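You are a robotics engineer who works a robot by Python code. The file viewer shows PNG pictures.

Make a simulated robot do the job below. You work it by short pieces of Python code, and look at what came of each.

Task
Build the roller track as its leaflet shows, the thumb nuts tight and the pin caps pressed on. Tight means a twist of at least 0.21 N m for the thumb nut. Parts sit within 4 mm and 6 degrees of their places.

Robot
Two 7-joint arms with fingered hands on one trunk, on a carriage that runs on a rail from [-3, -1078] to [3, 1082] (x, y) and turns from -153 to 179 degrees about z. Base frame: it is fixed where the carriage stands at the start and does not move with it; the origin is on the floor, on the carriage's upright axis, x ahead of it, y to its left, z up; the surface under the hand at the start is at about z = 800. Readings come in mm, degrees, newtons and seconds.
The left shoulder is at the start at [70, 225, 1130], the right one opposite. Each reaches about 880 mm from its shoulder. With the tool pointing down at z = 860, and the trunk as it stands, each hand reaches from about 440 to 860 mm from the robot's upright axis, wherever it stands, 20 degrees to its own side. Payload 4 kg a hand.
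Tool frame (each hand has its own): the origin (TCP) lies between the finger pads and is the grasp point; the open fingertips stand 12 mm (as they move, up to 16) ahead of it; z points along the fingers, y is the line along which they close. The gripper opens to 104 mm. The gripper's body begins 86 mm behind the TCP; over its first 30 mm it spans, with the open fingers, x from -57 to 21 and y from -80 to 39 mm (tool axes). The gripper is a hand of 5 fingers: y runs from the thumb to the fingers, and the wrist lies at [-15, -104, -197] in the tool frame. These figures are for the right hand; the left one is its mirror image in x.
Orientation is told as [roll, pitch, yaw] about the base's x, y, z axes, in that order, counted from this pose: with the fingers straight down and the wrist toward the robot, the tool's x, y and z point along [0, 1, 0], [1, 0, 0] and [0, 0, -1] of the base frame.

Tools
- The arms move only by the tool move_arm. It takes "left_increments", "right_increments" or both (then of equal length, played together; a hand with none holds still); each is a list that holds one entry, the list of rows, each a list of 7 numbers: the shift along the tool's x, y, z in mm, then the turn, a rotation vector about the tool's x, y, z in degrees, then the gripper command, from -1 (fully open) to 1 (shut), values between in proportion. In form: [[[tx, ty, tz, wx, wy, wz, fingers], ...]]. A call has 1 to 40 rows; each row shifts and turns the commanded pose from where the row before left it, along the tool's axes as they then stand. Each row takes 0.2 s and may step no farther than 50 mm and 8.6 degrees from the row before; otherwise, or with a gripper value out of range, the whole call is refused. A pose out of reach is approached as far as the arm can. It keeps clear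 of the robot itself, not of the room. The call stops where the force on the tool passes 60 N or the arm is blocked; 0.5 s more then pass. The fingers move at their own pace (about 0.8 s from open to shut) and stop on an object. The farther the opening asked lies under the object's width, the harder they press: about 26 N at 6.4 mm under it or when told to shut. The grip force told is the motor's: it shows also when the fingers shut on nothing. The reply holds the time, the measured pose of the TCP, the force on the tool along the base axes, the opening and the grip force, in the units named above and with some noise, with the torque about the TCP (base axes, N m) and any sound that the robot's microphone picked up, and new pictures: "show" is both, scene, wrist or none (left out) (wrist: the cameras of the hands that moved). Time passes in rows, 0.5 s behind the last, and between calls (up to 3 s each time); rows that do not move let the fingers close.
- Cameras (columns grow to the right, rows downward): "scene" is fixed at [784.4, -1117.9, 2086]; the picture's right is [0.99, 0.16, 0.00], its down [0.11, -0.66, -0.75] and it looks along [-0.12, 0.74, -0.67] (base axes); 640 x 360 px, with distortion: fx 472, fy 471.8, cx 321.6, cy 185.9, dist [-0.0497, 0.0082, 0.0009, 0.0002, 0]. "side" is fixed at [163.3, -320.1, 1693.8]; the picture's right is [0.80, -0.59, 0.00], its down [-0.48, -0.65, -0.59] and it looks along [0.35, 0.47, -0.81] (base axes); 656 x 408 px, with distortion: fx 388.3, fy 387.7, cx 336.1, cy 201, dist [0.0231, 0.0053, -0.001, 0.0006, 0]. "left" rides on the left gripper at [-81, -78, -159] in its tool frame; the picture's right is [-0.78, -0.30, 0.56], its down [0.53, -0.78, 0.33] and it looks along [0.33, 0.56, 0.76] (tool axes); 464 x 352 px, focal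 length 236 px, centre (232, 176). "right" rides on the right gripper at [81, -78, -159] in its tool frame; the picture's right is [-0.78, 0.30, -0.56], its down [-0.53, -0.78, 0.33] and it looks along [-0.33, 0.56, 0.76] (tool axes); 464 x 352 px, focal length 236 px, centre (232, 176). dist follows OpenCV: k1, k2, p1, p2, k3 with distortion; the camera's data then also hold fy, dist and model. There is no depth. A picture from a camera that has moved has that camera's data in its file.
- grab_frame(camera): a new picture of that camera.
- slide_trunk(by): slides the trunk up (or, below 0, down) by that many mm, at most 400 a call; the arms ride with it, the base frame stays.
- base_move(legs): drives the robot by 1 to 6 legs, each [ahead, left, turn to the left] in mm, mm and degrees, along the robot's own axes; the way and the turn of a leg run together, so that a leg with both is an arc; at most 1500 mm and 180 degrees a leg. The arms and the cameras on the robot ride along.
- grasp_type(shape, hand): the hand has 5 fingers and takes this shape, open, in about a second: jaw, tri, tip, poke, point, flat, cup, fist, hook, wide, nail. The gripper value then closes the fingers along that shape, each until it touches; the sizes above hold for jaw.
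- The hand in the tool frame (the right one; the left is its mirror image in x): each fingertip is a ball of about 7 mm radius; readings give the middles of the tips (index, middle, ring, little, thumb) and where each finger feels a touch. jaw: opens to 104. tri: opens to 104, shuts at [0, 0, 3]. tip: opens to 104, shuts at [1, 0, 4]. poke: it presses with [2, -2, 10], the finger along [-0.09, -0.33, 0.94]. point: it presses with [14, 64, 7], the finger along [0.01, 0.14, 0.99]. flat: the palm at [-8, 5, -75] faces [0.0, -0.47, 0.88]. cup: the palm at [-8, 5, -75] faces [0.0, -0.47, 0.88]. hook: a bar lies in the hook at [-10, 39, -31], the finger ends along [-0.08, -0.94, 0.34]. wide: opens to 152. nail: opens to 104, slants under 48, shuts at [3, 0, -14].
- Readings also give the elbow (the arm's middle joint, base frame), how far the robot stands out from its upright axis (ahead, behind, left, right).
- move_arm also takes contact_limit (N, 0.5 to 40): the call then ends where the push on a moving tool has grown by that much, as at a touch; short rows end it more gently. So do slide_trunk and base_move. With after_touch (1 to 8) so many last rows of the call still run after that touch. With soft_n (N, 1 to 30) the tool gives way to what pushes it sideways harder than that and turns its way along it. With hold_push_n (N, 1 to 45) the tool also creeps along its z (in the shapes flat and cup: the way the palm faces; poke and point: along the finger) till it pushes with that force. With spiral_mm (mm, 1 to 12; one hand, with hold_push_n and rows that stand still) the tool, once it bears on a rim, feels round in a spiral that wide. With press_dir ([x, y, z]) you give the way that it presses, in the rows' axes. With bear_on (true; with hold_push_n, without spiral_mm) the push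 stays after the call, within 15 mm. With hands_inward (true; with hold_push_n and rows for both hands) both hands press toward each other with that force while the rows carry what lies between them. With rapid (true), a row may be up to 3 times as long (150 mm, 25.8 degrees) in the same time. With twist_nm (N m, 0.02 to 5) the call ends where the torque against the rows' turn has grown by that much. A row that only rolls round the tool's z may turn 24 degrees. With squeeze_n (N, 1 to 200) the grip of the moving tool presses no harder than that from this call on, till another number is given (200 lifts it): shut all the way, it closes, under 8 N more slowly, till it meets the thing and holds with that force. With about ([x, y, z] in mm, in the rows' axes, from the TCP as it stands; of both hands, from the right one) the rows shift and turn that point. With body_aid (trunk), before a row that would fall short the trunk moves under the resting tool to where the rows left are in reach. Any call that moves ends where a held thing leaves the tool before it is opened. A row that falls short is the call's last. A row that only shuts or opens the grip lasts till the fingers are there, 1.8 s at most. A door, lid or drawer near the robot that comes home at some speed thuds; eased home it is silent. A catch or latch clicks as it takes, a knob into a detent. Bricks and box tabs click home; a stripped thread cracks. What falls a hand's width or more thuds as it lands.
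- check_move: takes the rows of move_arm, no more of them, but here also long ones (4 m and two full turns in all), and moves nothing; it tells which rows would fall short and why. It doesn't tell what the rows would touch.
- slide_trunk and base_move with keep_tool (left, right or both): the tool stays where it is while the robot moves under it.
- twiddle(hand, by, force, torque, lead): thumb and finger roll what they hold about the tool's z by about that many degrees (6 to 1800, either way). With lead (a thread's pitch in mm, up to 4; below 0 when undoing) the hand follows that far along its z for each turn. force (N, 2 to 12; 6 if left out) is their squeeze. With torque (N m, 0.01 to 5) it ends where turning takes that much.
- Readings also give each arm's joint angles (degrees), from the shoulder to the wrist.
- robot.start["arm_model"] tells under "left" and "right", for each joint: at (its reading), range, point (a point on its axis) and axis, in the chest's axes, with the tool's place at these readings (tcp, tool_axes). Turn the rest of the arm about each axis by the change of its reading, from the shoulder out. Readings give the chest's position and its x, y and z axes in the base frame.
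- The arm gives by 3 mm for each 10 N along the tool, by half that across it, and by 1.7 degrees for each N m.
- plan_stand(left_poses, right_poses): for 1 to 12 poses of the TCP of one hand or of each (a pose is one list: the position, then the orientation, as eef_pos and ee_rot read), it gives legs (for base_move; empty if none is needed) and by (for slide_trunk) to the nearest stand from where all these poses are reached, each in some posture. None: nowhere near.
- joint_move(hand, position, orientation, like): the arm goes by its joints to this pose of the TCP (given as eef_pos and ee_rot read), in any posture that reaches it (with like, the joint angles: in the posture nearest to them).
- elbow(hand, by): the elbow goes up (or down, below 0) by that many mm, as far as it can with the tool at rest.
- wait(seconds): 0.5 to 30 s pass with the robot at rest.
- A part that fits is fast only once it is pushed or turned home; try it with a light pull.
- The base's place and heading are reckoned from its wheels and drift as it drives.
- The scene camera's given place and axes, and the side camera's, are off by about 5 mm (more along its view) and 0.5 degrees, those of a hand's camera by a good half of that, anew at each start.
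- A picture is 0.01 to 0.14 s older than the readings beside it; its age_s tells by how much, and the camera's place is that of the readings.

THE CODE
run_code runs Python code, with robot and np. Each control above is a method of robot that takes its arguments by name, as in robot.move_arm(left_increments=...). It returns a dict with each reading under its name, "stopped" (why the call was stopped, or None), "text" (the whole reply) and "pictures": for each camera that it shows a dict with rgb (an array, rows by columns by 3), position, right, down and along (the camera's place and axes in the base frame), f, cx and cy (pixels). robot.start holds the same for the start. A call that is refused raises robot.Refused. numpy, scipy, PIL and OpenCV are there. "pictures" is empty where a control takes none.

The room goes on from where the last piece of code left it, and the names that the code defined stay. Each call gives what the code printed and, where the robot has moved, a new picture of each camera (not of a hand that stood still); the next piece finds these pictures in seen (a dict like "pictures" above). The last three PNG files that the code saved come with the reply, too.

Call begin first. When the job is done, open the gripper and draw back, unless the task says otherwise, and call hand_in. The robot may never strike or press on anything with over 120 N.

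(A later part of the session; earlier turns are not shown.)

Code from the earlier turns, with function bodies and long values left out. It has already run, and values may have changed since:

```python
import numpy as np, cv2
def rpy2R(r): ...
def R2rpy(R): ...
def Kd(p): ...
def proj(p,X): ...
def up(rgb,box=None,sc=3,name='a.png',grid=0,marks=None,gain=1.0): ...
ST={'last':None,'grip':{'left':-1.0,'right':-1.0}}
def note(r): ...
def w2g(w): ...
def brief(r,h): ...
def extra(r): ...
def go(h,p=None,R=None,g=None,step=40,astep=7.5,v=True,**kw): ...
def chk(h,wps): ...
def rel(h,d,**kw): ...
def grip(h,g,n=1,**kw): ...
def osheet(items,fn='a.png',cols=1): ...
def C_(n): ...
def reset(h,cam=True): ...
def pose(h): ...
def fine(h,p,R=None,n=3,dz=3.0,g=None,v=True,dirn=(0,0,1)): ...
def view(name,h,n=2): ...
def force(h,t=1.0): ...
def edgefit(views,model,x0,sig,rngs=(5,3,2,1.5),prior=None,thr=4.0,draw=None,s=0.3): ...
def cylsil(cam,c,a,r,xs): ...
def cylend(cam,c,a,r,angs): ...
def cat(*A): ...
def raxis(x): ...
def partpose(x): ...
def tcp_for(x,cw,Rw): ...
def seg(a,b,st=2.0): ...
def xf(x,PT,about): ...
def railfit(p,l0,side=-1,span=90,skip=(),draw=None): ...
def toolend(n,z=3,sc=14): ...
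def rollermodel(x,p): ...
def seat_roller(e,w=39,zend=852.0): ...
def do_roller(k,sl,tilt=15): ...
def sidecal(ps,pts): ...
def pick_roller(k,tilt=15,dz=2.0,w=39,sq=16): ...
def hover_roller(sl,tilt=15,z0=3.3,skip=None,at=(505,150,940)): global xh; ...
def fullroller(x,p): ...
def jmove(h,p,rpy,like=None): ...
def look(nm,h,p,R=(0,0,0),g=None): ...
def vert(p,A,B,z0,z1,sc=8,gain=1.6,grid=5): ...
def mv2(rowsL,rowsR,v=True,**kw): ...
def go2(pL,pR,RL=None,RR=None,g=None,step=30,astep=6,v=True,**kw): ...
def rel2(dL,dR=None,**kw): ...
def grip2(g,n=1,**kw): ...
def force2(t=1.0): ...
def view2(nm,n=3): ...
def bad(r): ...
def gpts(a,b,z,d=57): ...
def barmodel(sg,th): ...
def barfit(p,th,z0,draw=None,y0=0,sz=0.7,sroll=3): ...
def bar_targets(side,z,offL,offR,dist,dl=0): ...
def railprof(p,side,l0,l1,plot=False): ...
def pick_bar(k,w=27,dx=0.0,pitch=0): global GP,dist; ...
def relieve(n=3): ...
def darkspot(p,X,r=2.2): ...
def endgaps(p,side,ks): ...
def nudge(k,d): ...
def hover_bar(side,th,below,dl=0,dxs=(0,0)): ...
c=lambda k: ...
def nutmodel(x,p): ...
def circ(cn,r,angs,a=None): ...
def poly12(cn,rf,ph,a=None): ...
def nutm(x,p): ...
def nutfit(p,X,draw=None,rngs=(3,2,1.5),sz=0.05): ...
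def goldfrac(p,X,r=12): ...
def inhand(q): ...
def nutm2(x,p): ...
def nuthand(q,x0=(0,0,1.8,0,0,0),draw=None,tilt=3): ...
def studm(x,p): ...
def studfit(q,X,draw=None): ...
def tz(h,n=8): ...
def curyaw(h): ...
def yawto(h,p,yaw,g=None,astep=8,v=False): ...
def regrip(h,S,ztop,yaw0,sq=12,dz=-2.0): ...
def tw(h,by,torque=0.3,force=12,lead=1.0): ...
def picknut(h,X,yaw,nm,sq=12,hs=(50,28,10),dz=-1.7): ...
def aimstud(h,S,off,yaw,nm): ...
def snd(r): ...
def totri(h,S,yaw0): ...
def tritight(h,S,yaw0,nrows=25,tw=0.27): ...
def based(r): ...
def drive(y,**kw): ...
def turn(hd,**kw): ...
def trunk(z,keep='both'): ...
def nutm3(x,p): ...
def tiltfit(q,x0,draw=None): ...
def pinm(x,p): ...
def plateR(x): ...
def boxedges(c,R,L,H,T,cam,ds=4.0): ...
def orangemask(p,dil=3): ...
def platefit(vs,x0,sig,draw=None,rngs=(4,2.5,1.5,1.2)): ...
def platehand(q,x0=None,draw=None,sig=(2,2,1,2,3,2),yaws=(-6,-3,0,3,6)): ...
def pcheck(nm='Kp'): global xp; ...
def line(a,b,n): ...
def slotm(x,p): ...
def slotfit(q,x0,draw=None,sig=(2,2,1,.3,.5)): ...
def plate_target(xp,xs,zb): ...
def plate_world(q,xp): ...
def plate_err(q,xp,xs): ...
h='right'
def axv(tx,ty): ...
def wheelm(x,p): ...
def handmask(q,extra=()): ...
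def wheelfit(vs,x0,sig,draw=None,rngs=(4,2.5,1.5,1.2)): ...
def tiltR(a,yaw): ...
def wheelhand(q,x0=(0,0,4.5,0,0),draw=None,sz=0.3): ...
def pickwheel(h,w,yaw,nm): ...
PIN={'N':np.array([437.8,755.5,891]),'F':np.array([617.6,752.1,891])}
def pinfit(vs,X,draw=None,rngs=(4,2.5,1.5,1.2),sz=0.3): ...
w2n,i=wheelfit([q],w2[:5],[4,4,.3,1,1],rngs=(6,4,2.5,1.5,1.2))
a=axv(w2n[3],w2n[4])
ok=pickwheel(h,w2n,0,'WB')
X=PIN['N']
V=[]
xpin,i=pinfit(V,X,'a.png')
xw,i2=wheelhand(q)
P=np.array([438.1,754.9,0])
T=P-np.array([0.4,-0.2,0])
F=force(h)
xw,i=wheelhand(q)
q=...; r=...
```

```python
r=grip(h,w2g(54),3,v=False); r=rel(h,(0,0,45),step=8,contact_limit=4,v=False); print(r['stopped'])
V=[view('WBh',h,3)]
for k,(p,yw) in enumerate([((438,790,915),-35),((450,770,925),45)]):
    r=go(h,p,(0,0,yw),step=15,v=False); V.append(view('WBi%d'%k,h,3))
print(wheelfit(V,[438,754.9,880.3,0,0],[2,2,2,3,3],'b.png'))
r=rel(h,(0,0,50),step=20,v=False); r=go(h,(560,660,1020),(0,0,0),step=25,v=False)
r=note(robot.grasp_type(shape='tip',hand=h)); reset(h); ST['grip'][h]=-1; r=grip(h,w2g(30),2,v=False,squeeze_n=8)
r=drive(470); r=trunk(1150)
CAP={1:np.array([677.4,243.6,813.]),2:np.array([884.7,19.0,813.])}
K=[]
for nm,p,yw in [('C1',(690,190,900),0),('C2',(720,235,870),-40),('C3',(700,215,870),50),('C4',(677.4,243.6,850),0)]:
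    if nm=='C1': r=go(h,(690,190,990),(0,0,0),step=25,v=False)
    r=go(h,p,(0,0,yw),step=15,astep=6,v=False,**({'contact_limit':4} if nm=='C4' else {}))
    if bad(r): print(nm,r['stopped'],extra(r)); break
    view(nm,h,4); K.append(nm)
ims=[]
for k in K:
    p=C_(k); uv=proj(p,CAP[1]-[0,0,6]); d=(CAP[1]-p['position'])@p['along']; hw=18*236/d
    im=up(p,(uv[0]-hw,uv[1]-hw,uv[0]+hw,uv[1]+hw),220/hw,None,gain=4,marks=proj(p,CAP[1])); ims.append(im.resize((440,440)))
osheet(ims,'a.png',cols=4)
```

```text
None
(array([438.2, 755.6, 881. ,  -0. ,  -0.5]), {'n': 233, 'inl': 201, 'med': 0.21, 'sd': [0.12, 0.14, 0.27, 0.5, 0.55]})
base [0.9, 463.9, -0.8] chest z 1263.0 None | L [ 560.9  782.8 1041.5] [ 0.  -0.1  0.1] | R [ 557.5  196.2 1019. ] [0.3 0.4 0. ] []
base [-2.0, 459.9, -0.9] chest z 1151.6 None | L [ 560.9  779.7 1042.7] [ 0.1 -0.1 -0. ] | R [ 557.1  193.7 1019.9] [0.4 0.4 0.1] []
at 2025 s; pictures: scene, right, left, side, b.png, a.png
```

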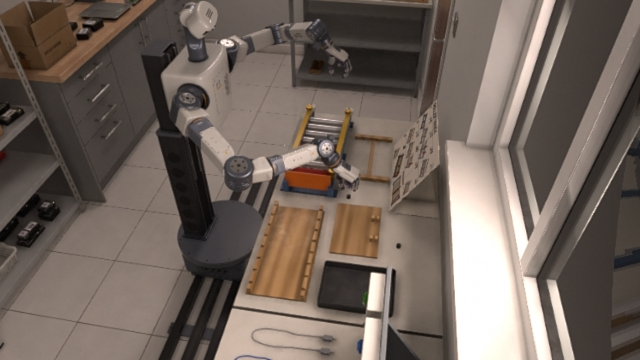

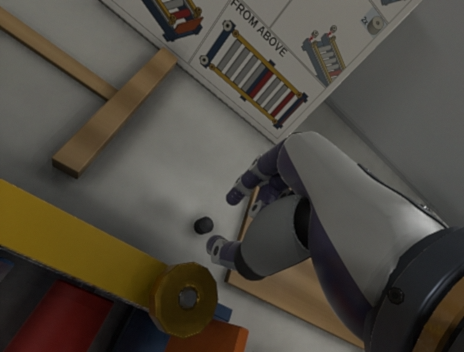

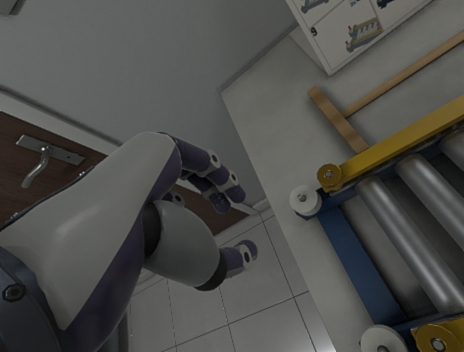

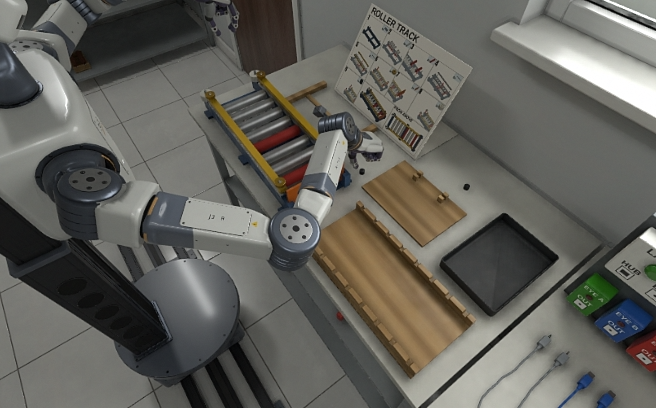

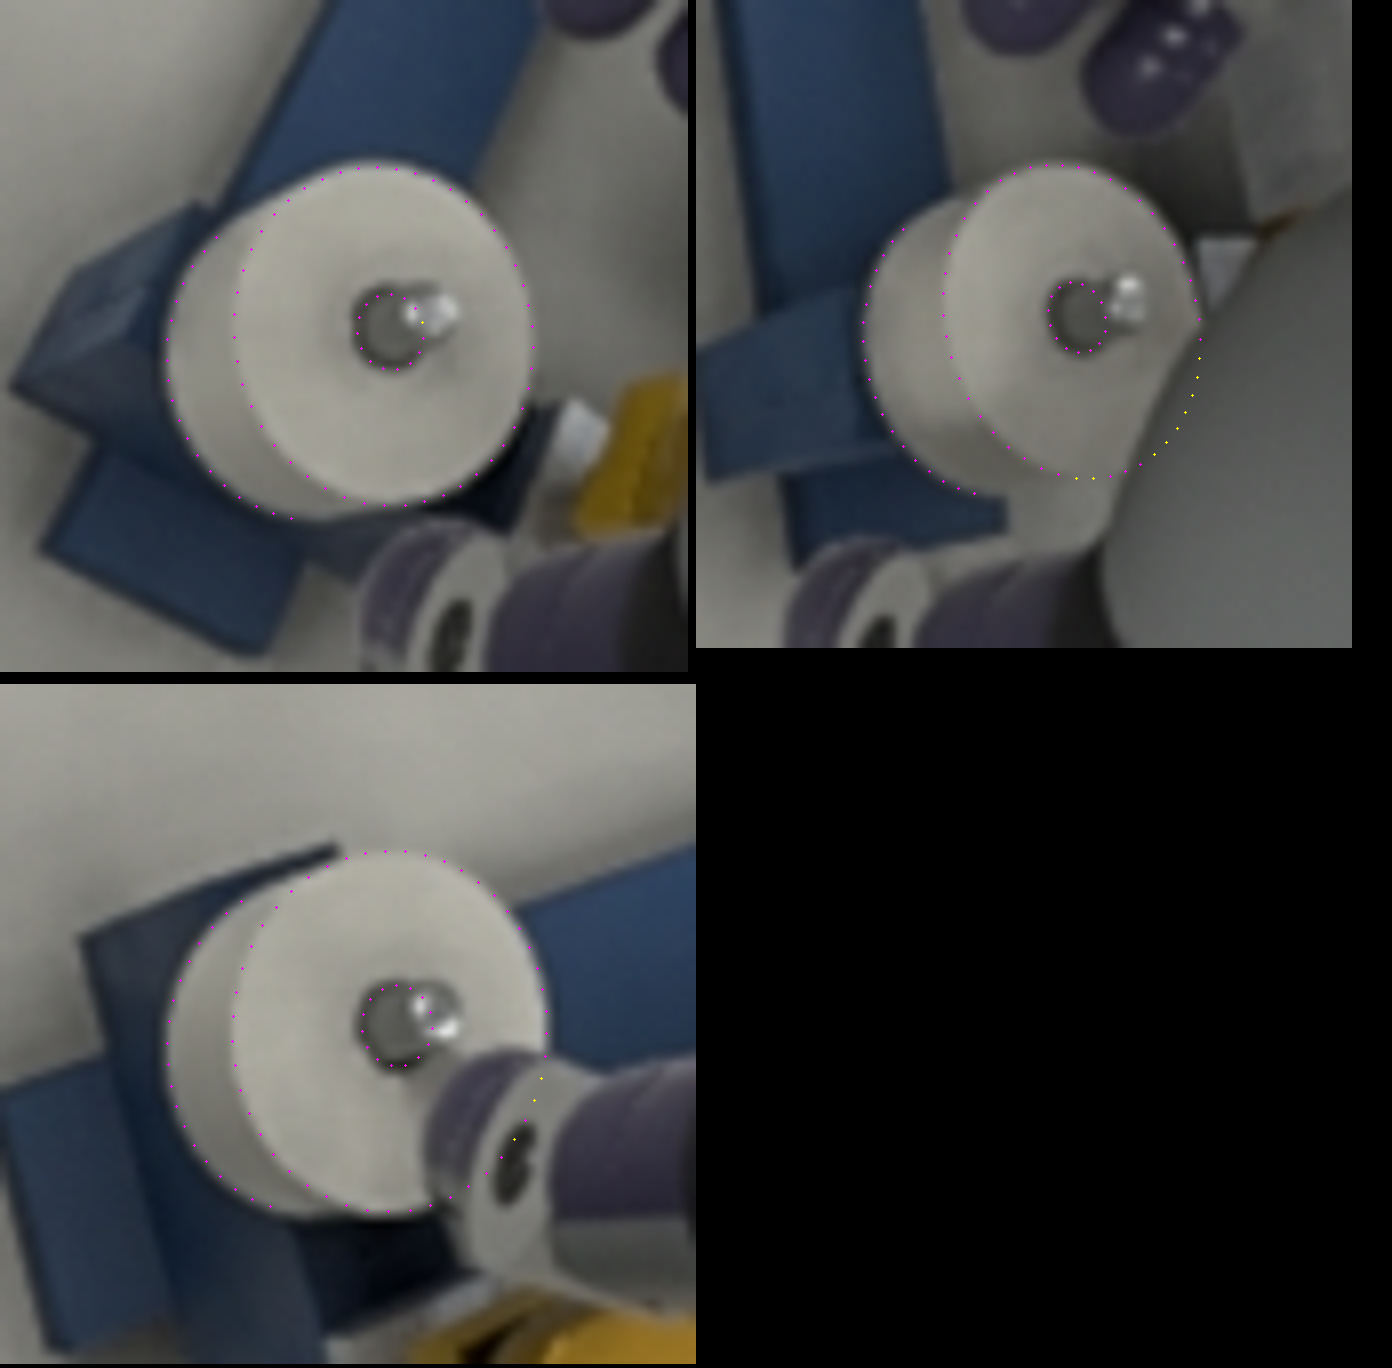

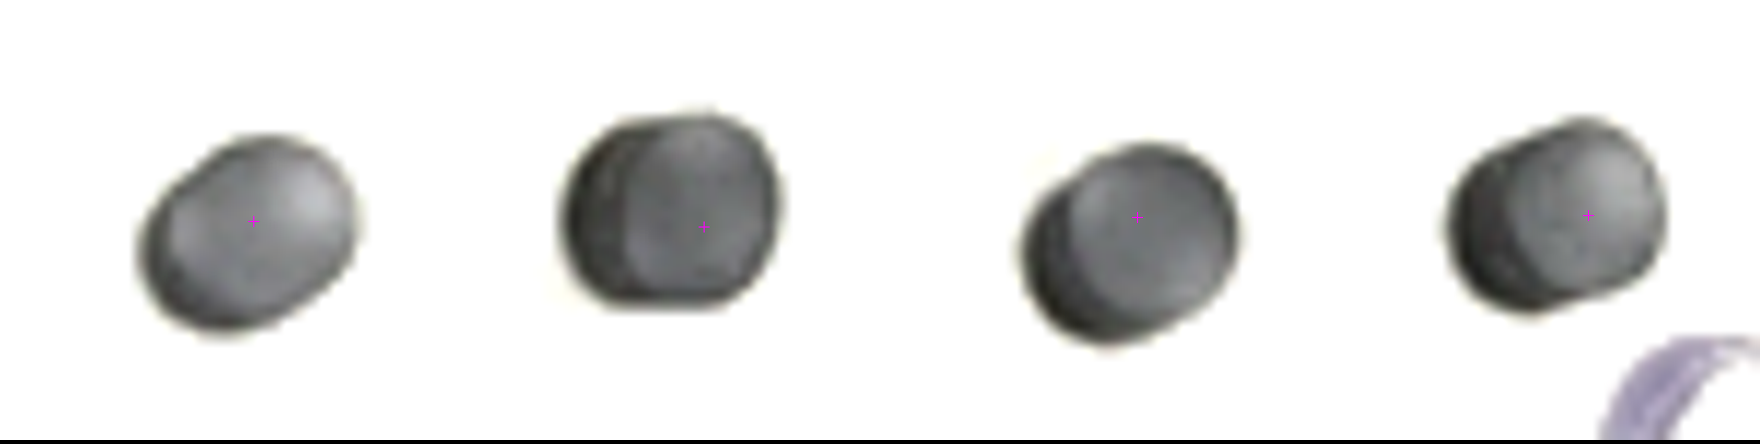

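```python
r=rel(h,(10,0,35),step=12,v=False); r=go(h,(684,240,885),(0,0,70),astep=6,v=False)
r=note(robot.grasp_type(shape='tri',hand=h)); reset(h); ST['grip'][h]=-1; print(brief(r,h)); r=grip(h,w2g(28),2,v=False,squeeze_n=8); print(r['right_fingertips'])
src='''
CD=[8.,12.5]
def capm(x,p):
    a=axv(x[3],x[4]); R,H=(x[5:7] if len(x)>5 else CD); c=np.array(x[:3]); cam=p['position']
    return cat(cylend(cam,c-0.4*a,a,R-0.3,np.arange(105,256,10)),cylend(cam,c-H*a,a,R-0.1,np.arange(-75,76,10)),cylsil(cam,c,a,R,np.linspace(-H+1.5,-1.5,6)))
def capfit(vs,x0,sig,draw=None,rngs=(3,2,1.5,1.2),mask=True):
    vs=[dict(p,mask=handmask(p)) if mask else p for p in vs]
    return edgefit(vs,capm,x0,sig,rngs=rngs,draw=draw,thr=3)
'''
exec(src); open('lib6.py','a').write(src)
np.set_printoptions(precision=2)
x,i=capfit([C_(k) for k in['C1','C2','C3','C4']],[*CAP[1],0,0,8,12.5],[3,3,3,.1,.1,1,3],'a.png',mask=False); print(x,i)
x2,i=capfit([C_(k) for k in['W1','W2','W3','W5','J1','J2','K7','K9','I1']],[*CAP[2],0,0,8,12.5],[3,3,3,.1,.1,1,3],mask=False); print(x2,i)
np.set_printoptions(precision=1)
```

```text
t=2029.7 right pos=[684.3, 241.6, 884.3] rot=[-0.1, 0.0, 69.9] F=[-0.6, 0.8, -0.4] T=[0.01, 0.0, -0.01] w=97.4 gf=0.0 stop=None
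[[8.6, 20.8, 4.4], [-9.0, 20.7, 3.6], [-24.8, -7.2, -55.3], [-37.0, -8.1, -62.2], [-0.5, -23.3, 2.9]]
[678.57 242.69 812.6    0.    -0.     7.81  12.18] {'n': 176, 'inl': 161, 'med': 0.3, 'sd': [0.1, 0.11, 0.4, 0.1, 0.1, 0.1, 0.7]}
[884.27  17.21 813.59   0.    -0.     7.52  12.24] {'n': 396, 'inl': 377, 'med': 0.22, 'sd': [0.13, 0.07, 0.26, 0.1, 0.1, 0.08, 0.39]}
at 2032 s; pictures: scene, right, side, a.png
```

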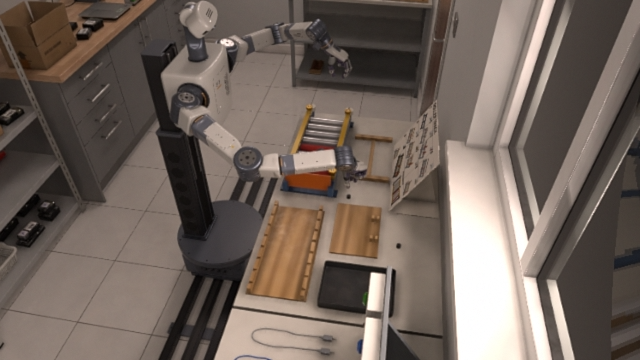

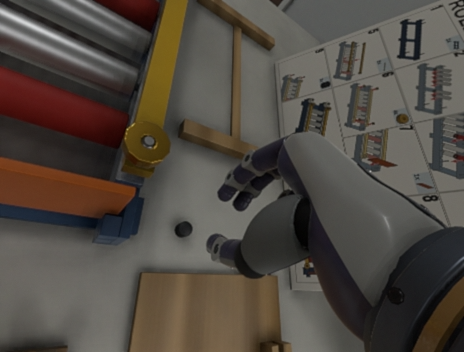

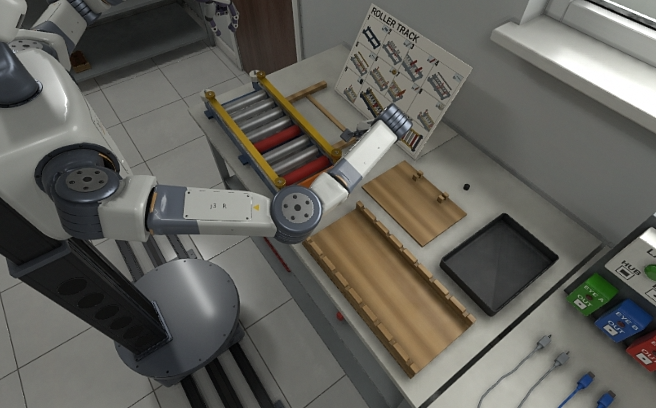

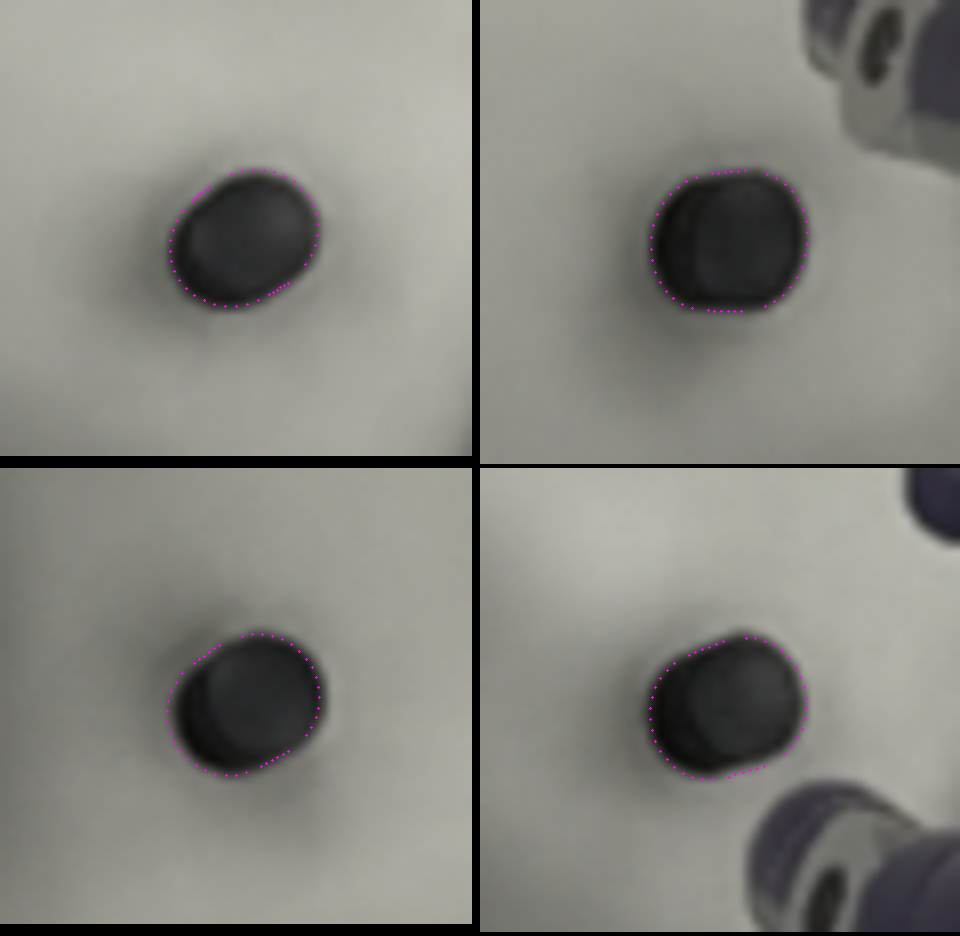

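```python
import inspect
CD[:]=[7.8,12.2]
print(pose(h)[0],R2rpy(pose(h)[1]))
q=view('C1h',h,3)
x,i=capfit([q],[678.6,242.7,812.7,0,0],[3,3,0.2,.1,.1],draw='b.png',mask=False); print(x,i['inl'],i['med'])
up(q,None,2.5,'a.png',marks=proj(q,[[678.6,242.7,812.7]]))
print(ST['last']['text'])
```

```text
[683.8 241.7 883.8] [-0.1  0.  69.9]
[678.4 244.2 812.7  -0.   -0. ] 44 0.08
time_s: 2032.3
left_eef_pos: [561.5, 780.7, 1041.5]
left_ee_rot: [0.1, -0.1, 0.0]
left_force: [-0.5, -0.4, 0.2]
left_mean force: [0.08, -0.13, 0.29]
left_ft_torque: [0.01, 0.05, -0.01]
left_width: 31.4
left_grasp_force: 0.1
left_shape: tri
left_fingertips: [[-7.4, 22.2, 3.9], [8.5, 22.8, 3.9], [25.3, -6.6, -56.8], [36.0, -9.6, -60.9], [0.2, -22.7, 2.4]]
left_joint angles: [73.3, 66.3, -54.3, 111.5, 66.0, -83.7, 40.8]
left_elbow: [226.7, 988.2, 1121.6]
right_eef_pos: [684.3, 241.5, 884.3]
right_ee_rot: [-0.1, 0.0, 69.9]
right_force: [-0.7, 0.0, -0.5]
right_mean force: [0.08, -0.03, -0.1]
right_ft_torque: [0.0, 0.0, -0.03]
right_width: 27.5
right_grasp_force: 0.0
right_shape: tri
right_fingertips: [[8.6, 20.8, 4.4], [-9.0, 20.7, 3.6], [-24.8, -7.2, -55.3], [-36.9, -7.7, -60.9], [-0.5, -23.3, 2.9]]
right_joint angles: [72.2, 32.4, -64.8, 53.7, 99.4, -71.6, -57.7]
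right_elbow: [351.5, 63.7, 1073.7]
trunk travel left (down, up): [-649.0, 291.0]
robot x, y, heading: [-2.0, 459.9, -0.9]
stands out: [753.0, 228.0, 841.0, 1762.0]
chest position: [0.3, 461.8, 1152.7]
chest axes: [[0.9999, -0.0165, 0.0], [0.0165, 0.9999, 0.0], [0.0, 0.0, 1.0]]
at 2032 s; pictures: scene, side, b.png, a.png
```

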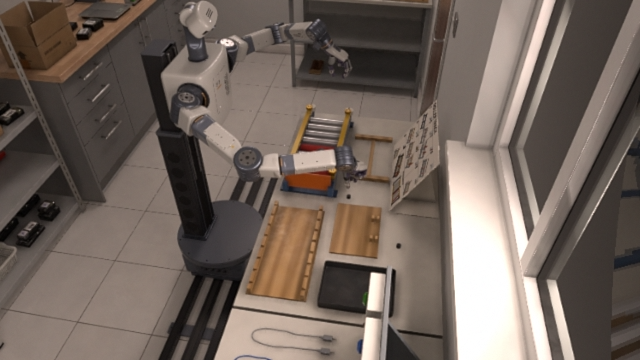

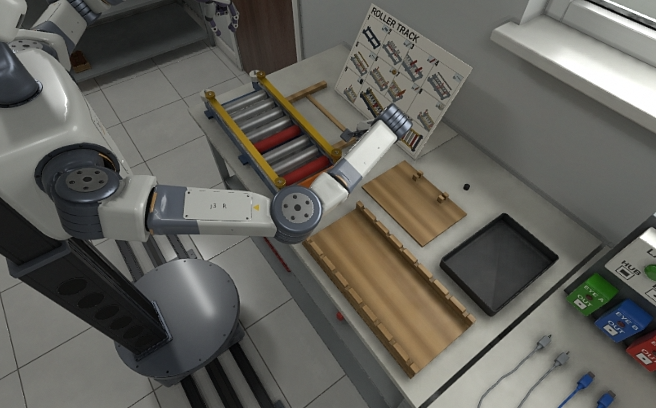

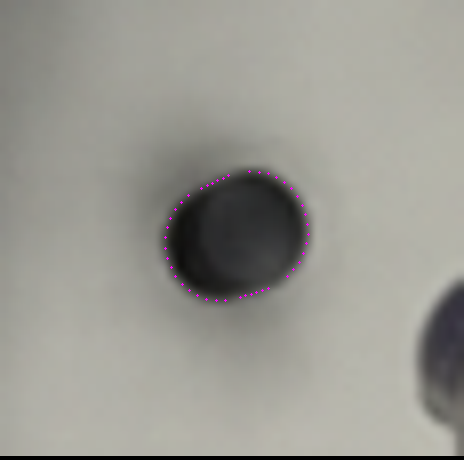

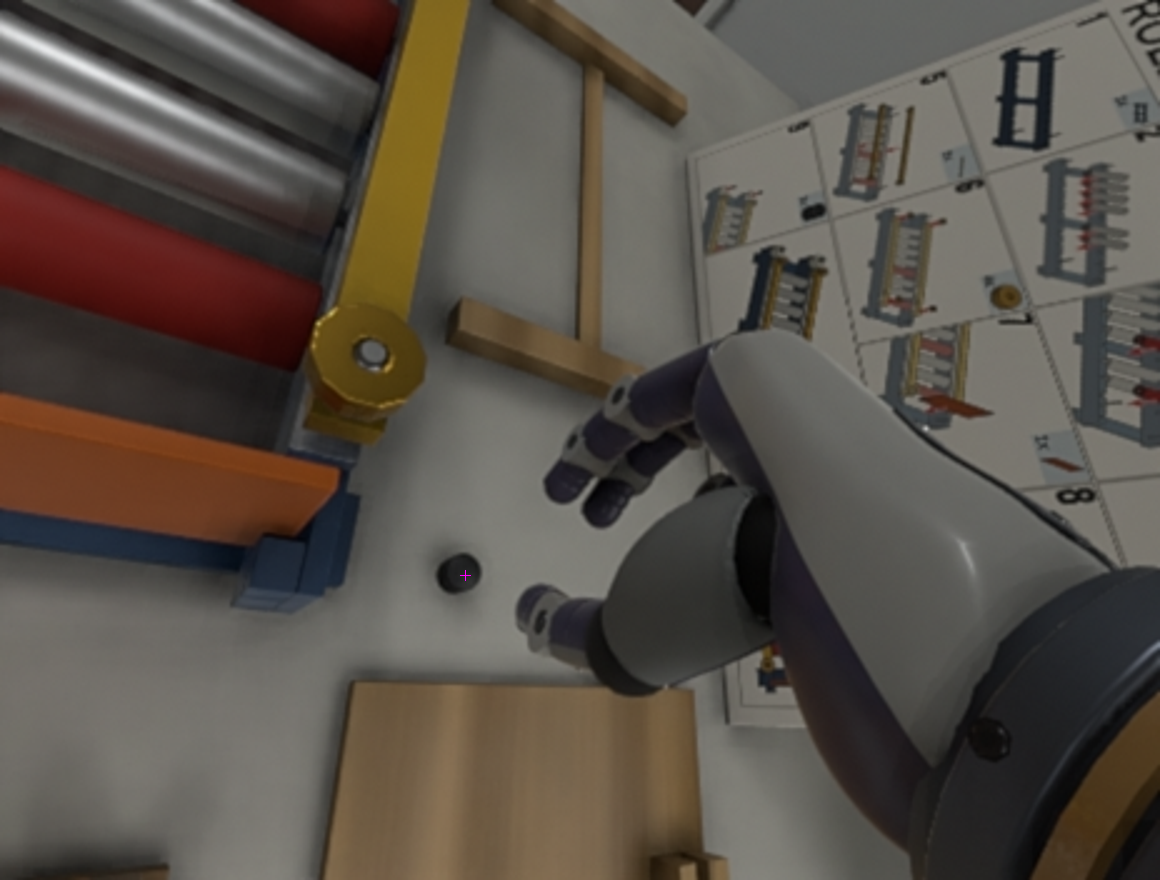

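```python
C=np.array([678.5,243.5,812.7]); yaw=70
def tcpfor(C,yaw,off=(0,1.3)):
    R=rpy2R((0,0,yaw)); return np.array(C[:3])-R@np.array([off[0],off[1],0])
for hz in(45,22):
    p=tcpfor(C,yaw,(0,0.0)); r=go(h,(p[0],p[1],C[2]+hz),(0,0,yaw),step=8,contact_limit=3,v=False)
    if bad(r): print('!!',r['stopped'],extra(r)); break
    q=view('C1_%d'%hz,h,3); x,i=capfit([q],[*C,0,0],[3,3,0.2,.1,.1],draw='b.png',mask=False); print(hz,x,i['inl'],i['med'],pose(h)[0])
    if i['inl']>30 and np.linalg.norm(x[:2]-C[:2])<4: C[:2]=0.4*C[:2]+0.6*x[:2]
print(C)
up(q,None,2.5,'a.png',marks=proj(q,[C]))
```

```text
45 [678.3 243.3 812.7  -0.   -0. ] 44 0.07 [679.2 243.  858.5]
22 [678.9 243.8 812.7  -0.   -0. ] 44 0.09 [678.7 243.2 834.4]
[678.7 243.6 812.7]
at 2036 s; pictures: scene, right, side, b.png, a.png
```

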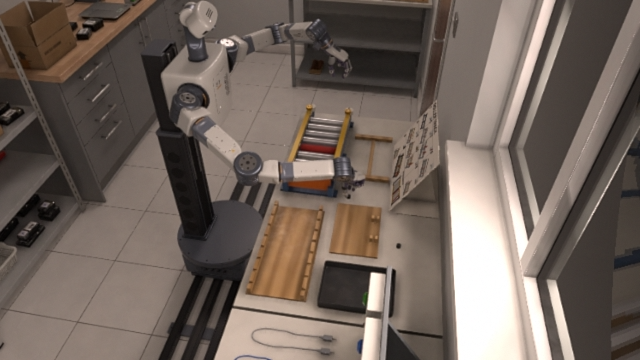

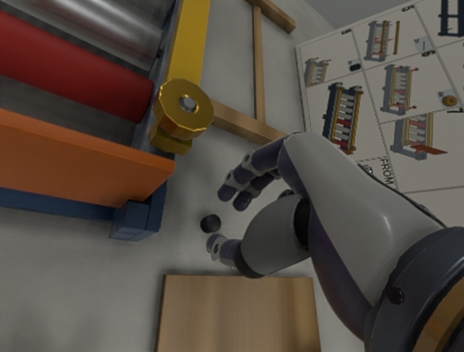

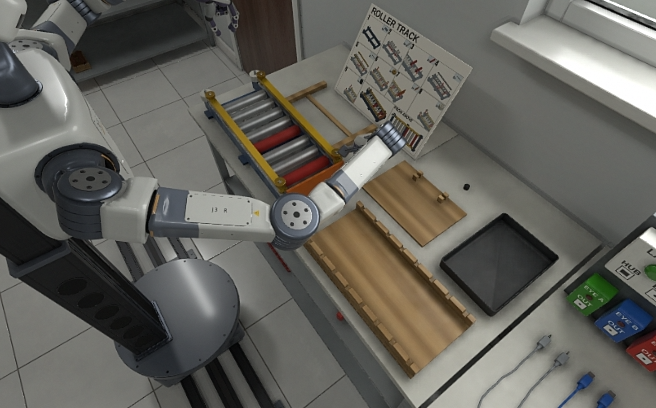

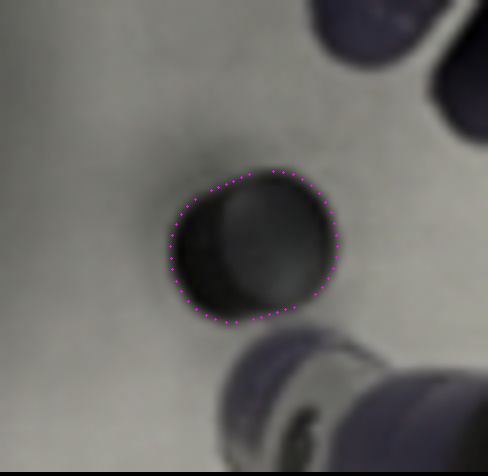

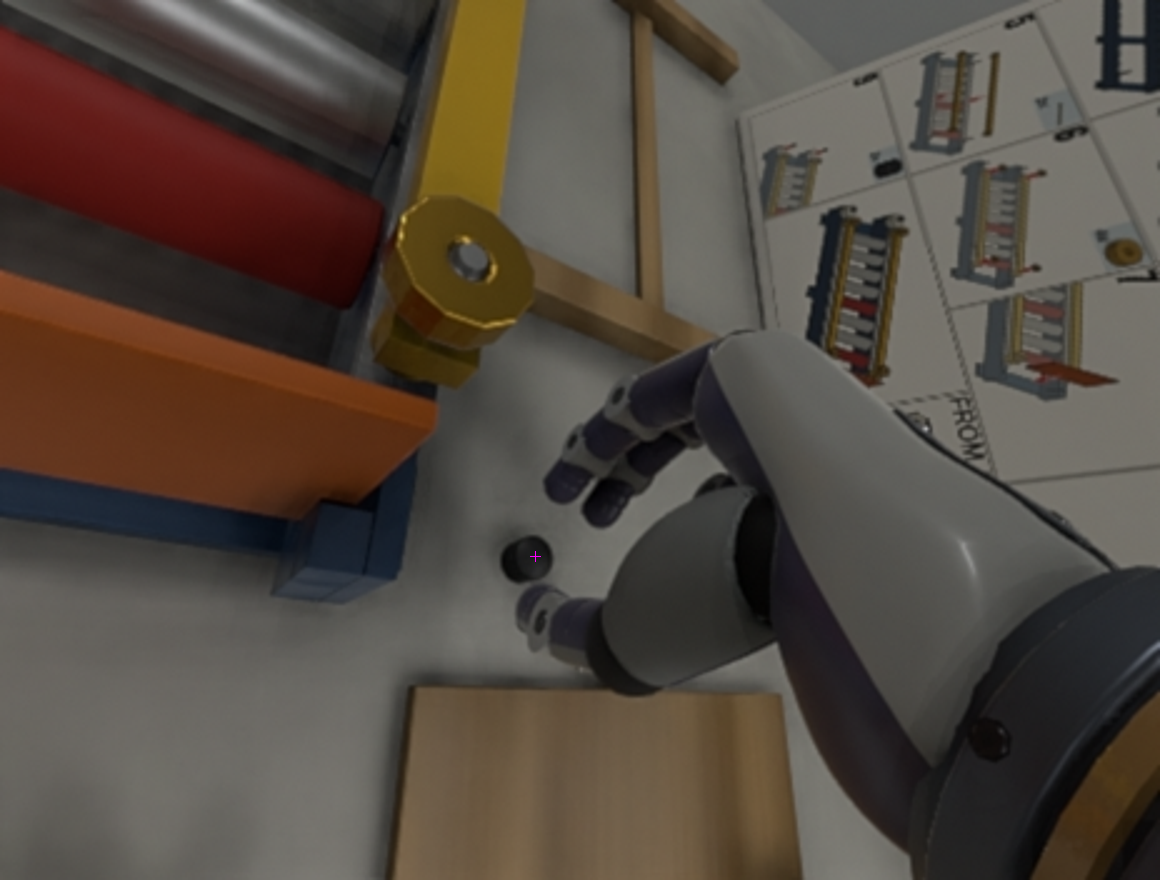

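```python
p=tcpfor(C,yaw,(0,1.0))
r=go(h,(p[0],p[1],818),(0,0,yaw),step=4,contact_limit=2.5,v=False); print(bad(r),pose(h)[0])
if not bad(r):
    r=go(h,(p[0],p[1],812.4),(0,0,yaw),step=1.5,contact_limit=2.0,v=False); print(bad(r),pose(h)[0],r['stopped'],extra(r))
q=view('C1a',h,3); x,i=capfit([q],[*C,0,0],[3,3,0.2,.1,.1],draw='b.png'); print(x,i['inl'],i['med'],pose(h)[0])
x,i=capfit([inhand(q)],[1,0,0.3,0,0],[3,3,1,.1,.1]); print('in hand',x,i['inl'],i['med']); print(force(h))
up(q,(150,150,300,290),6,'a.png')
```

```text
False [678.3 242.3 817.9]
False [678.5 242.6 812.6] None right joints allow a turn about the tool's z of: [180.0, -20.0]
[679.  242.9 812.7   0.   -0. ] 44 0.1 [678.5 242.6 812.6]
in hand [ 0.4 -0.3  0.4 -0.  -0. ] 44 0.08
[ 0.1 -0.1 -0.4]
at 2040 s; pictures: scene, right, side, b.png, a.png
```

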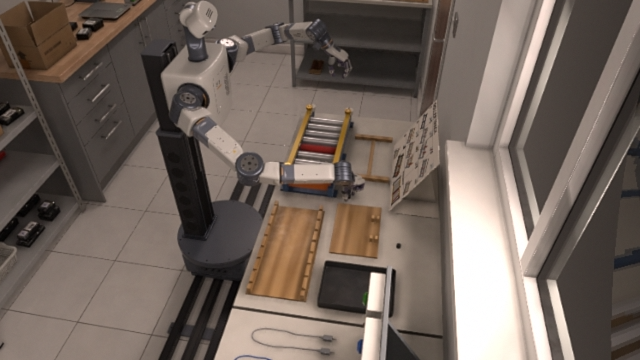

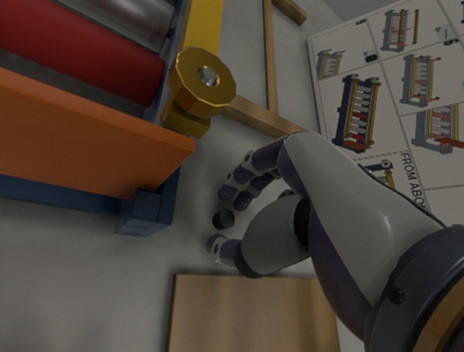

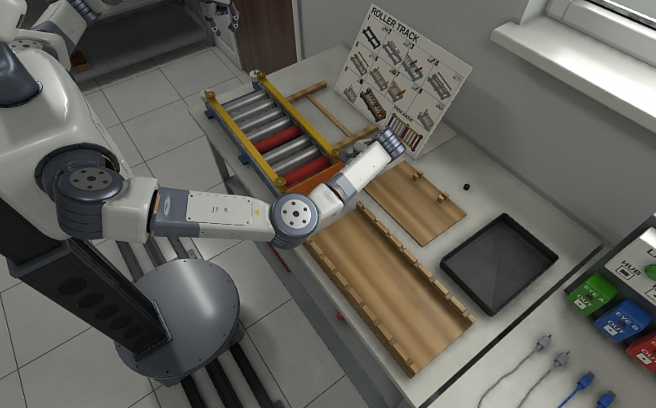

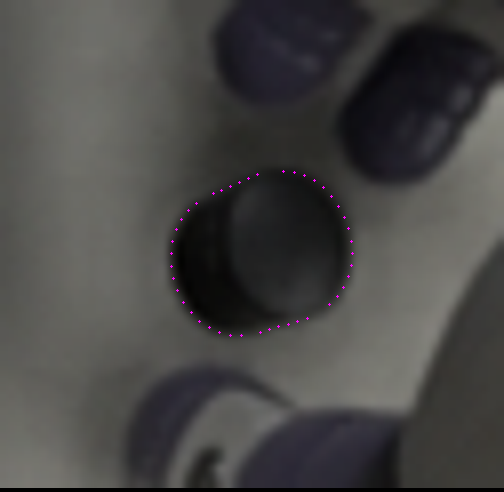

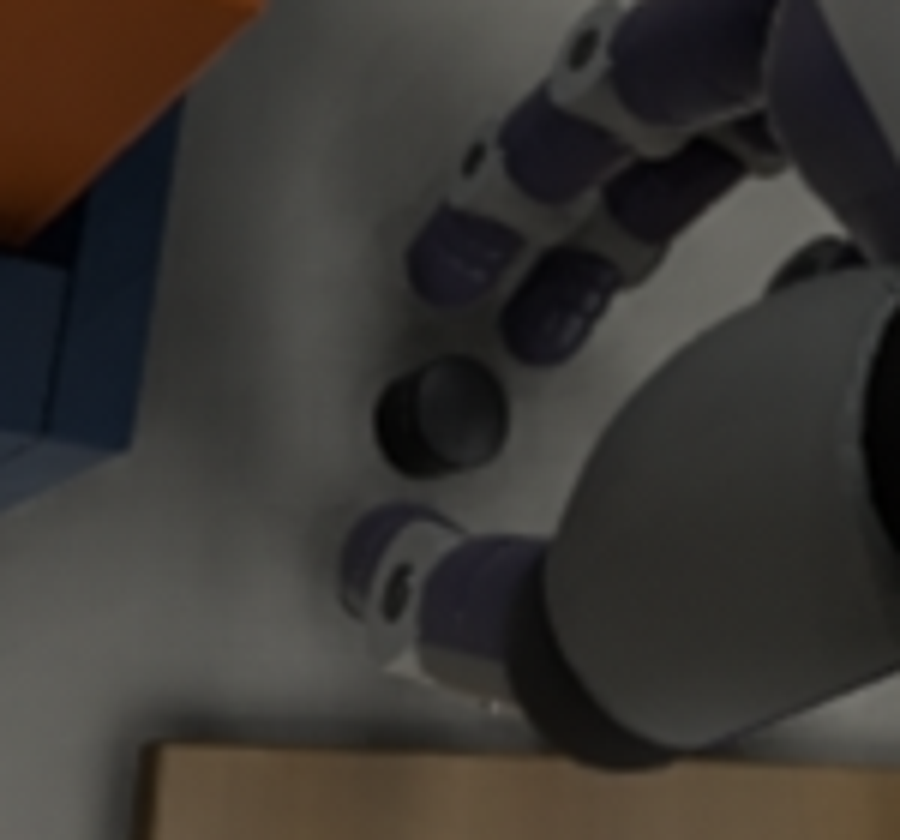

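```python
r=grip(h,w2g(20),1,v=False); print(r[h+'_width'],r[h+'_fingertips'])
r=grip(h,1,2,squeeze_n=6); print(r[h+'_fingertips'],r.get(h+'_touch'))
q=view('C1b',h,4)
x,i=capfit([inhand(q)],[1,0,0.3,0,0],[3,3,0.3,5,5],draw='b.png'); print('in hand',x,i['inl'],i['med']); print(force(h))
up(q,(150,150,300,290),6,'a.png',gain=1.6)
```

```text
19.4 [[9.2, 17.2, 3.9], [-8.9, 17.4, 4.2], [-24.3, -6.8, -55.8], [-37.1, -8.2, -62.3], [-0.5, -17.6, 3.1]]
t=2042.6 right pos=[679.2, 244.0, 813.2] rot=[0.3, 0.2, 70.2] F=[0.2, 0.2, 0.4] T=[0.04, 0.0, 0.0] w=11.6 gf=4.1 stop=None est [678.6 242.8 812.7] left_mean force: [-0.01, -0.03, 0.05] | right_mean force: [-0.09, -0.25, 0.15] | right_touch: [[5.0, 5.9, 4.2], [-5.7, 6.8, 4.4], -, -, [0.4, -7.0, 3.5]]
[[9.4, 9.3, 4.0], [-9.9, 11.7, 3.1], [-24.1, -7.1, -59.1], [-36.3, -7.6, -65.0], [1.1, -13.0, 2.0]] [[5.0, 5.9, 4.2], [-5.7, 6.8, 4.4], None, None, [0.4, -7.0, 3.5]]
in hand [ 0.3 -1.5  0.3  0.8 -0.9] 15 0.1
[-0.1  0.3  0.5]
at 2044 s; pictures: scene, right, side, b.png, a.png
```

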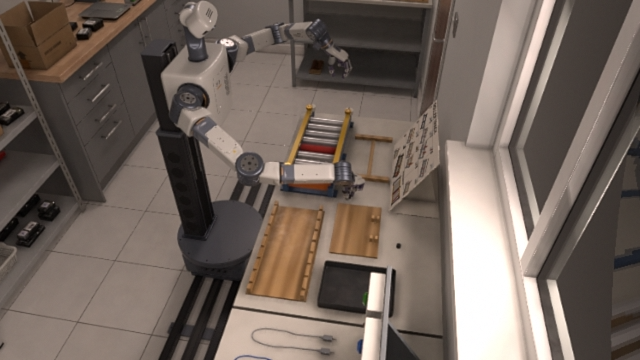

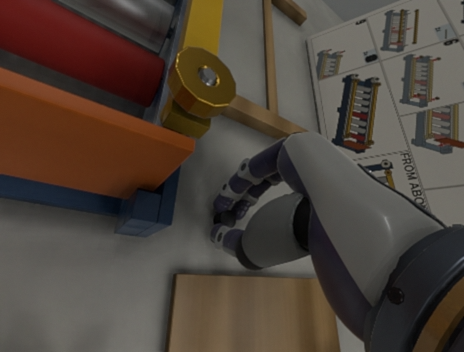

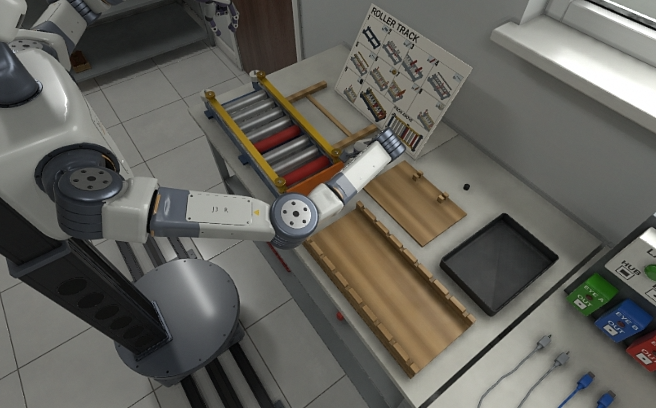

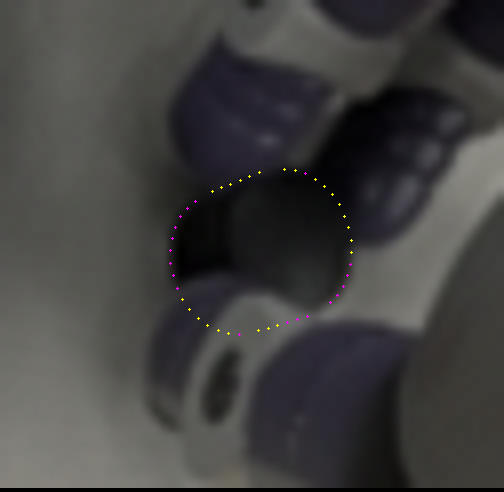

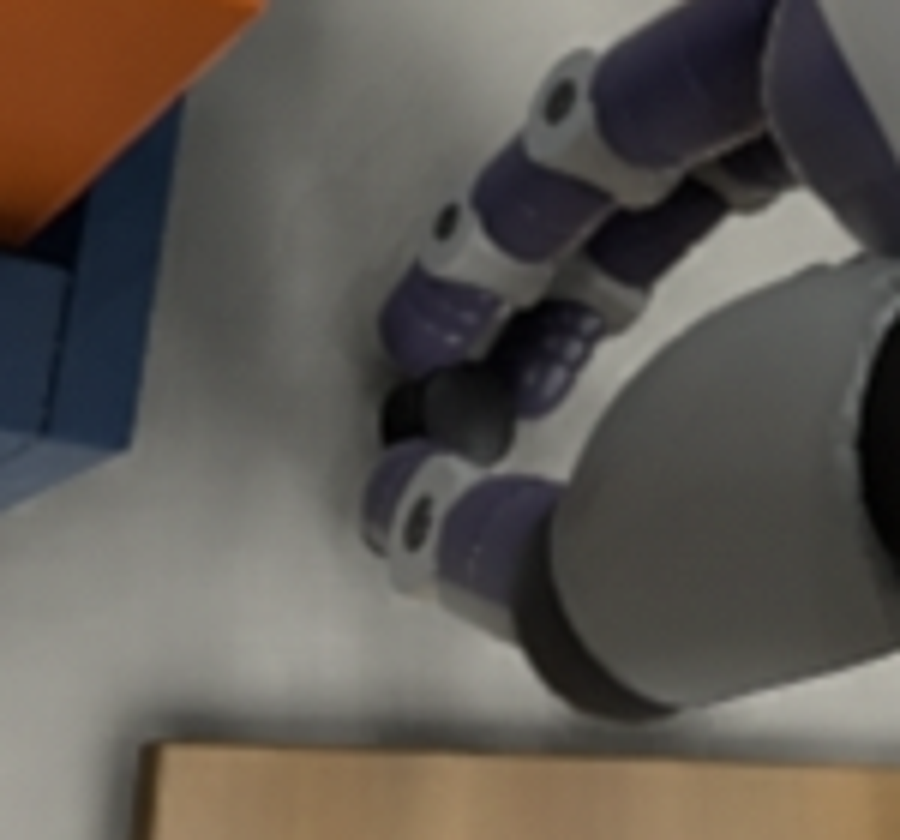

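```python
p0=pose(h)[0]
r=go(h,(p0[0],p0[1],835),(0,0,yaw),step=6,v=False); print(bad(r),r[h+'_width'],r.get(h+'_touch'))
r=go(h,(p0[0]+6,p0[1],885),(0,0,yaw),step=12,v=False); print(bad(r),r[h+'_width'],r.get(h+'_touch'),r[h+'_grasp_force'])
q=view('C1c',h,6)
x,i=capfit([inhand(q)],[0.3,-1.3,0.3,0,0],[3,3,0.3,5,5],draw='b.png'); print('in hand',x,i['inl'],i['med'])
osheet([up(qq,(195,185,255,250),9,None,gain=1.8) for qq in (C_('C1b') if False else q,)],'a.png')
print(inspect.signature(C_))
```

```text
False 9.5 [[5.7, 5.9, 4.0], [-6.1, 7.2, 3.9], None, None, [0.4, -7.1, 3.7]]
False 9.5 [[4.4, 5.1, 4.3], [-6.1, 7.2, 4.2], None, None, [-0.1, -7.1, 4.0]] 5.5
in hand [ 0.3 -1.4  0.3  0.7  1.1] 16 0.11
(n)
at 2047 s; pictures: scene, right, side, b.png, a.png
```

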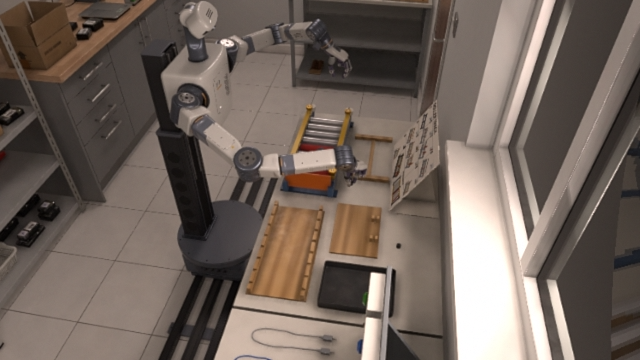

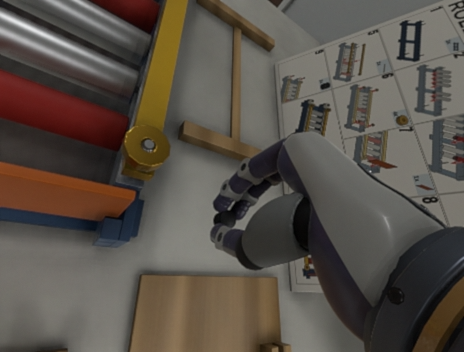

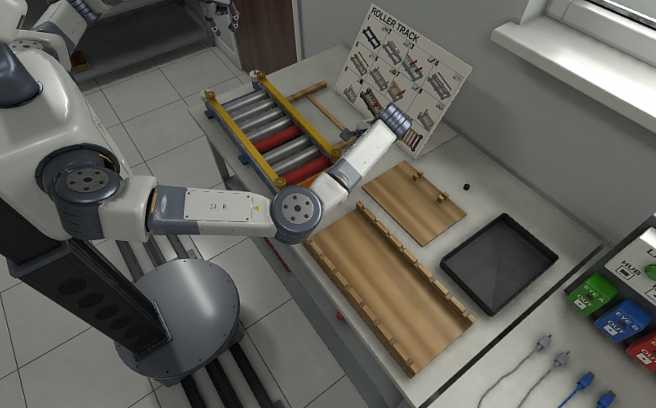

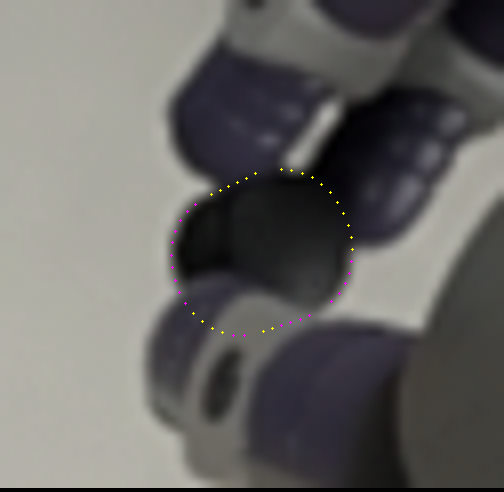

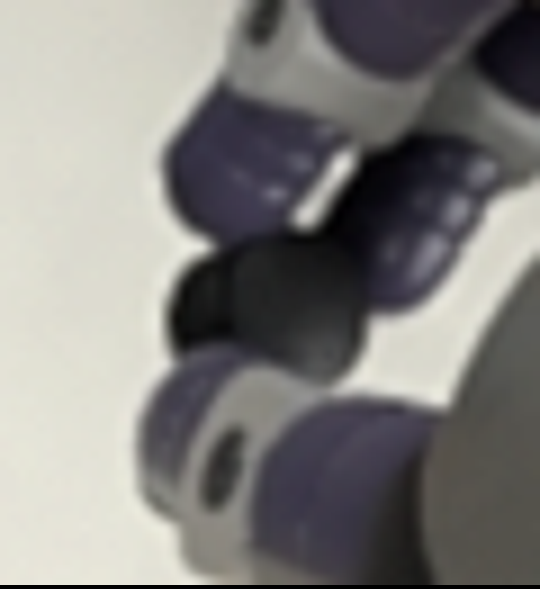

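```python
chk(h,[((680,243,1010),(0,0,70)),((560,160,1020),(0,0,0))])
r=go(h,(680,243,1010),(0,0,70),step=20,v=False); print(bad(r),r[h+'_width'],r.get(h+'_touch'))
if not bad(r):
    r=go(h,(560,160,1020),(0,0,0),step=20,astep=6,v=False); print(bad(r),r[h+'_width'],r.get(h+'_touch'),r[h+'_joint angles'],r[h+'_elbow'])
```

```text
every row is in reach
right fingertips at the last pose, as now bent (base frame): [[570.0, 169.0, 1017.0], [572.0, 151.0, 1017.0], [556.0, 135.0, 1085.0], [555.0, 123.0, 1090.0], [547.0, 161.0, 1018.0]]
False 9.5 [[5.4, 5.9, 4.4], [-5.7, 7.3, 3.7], None, None, [0.1, -6.6, 3.8]]
False 9.3 [[5.4, 5.6, 3.5], [-5.6, 8.4, 3.7], None, None, [0.4, -7.5, 2.8]] [79.2, 63.8, -64.6, 111.7, 65.1, -79.5, 45.0] [226.7, -61.0, 1127.5]
at 2052 s; pictures: scene, right, side
```

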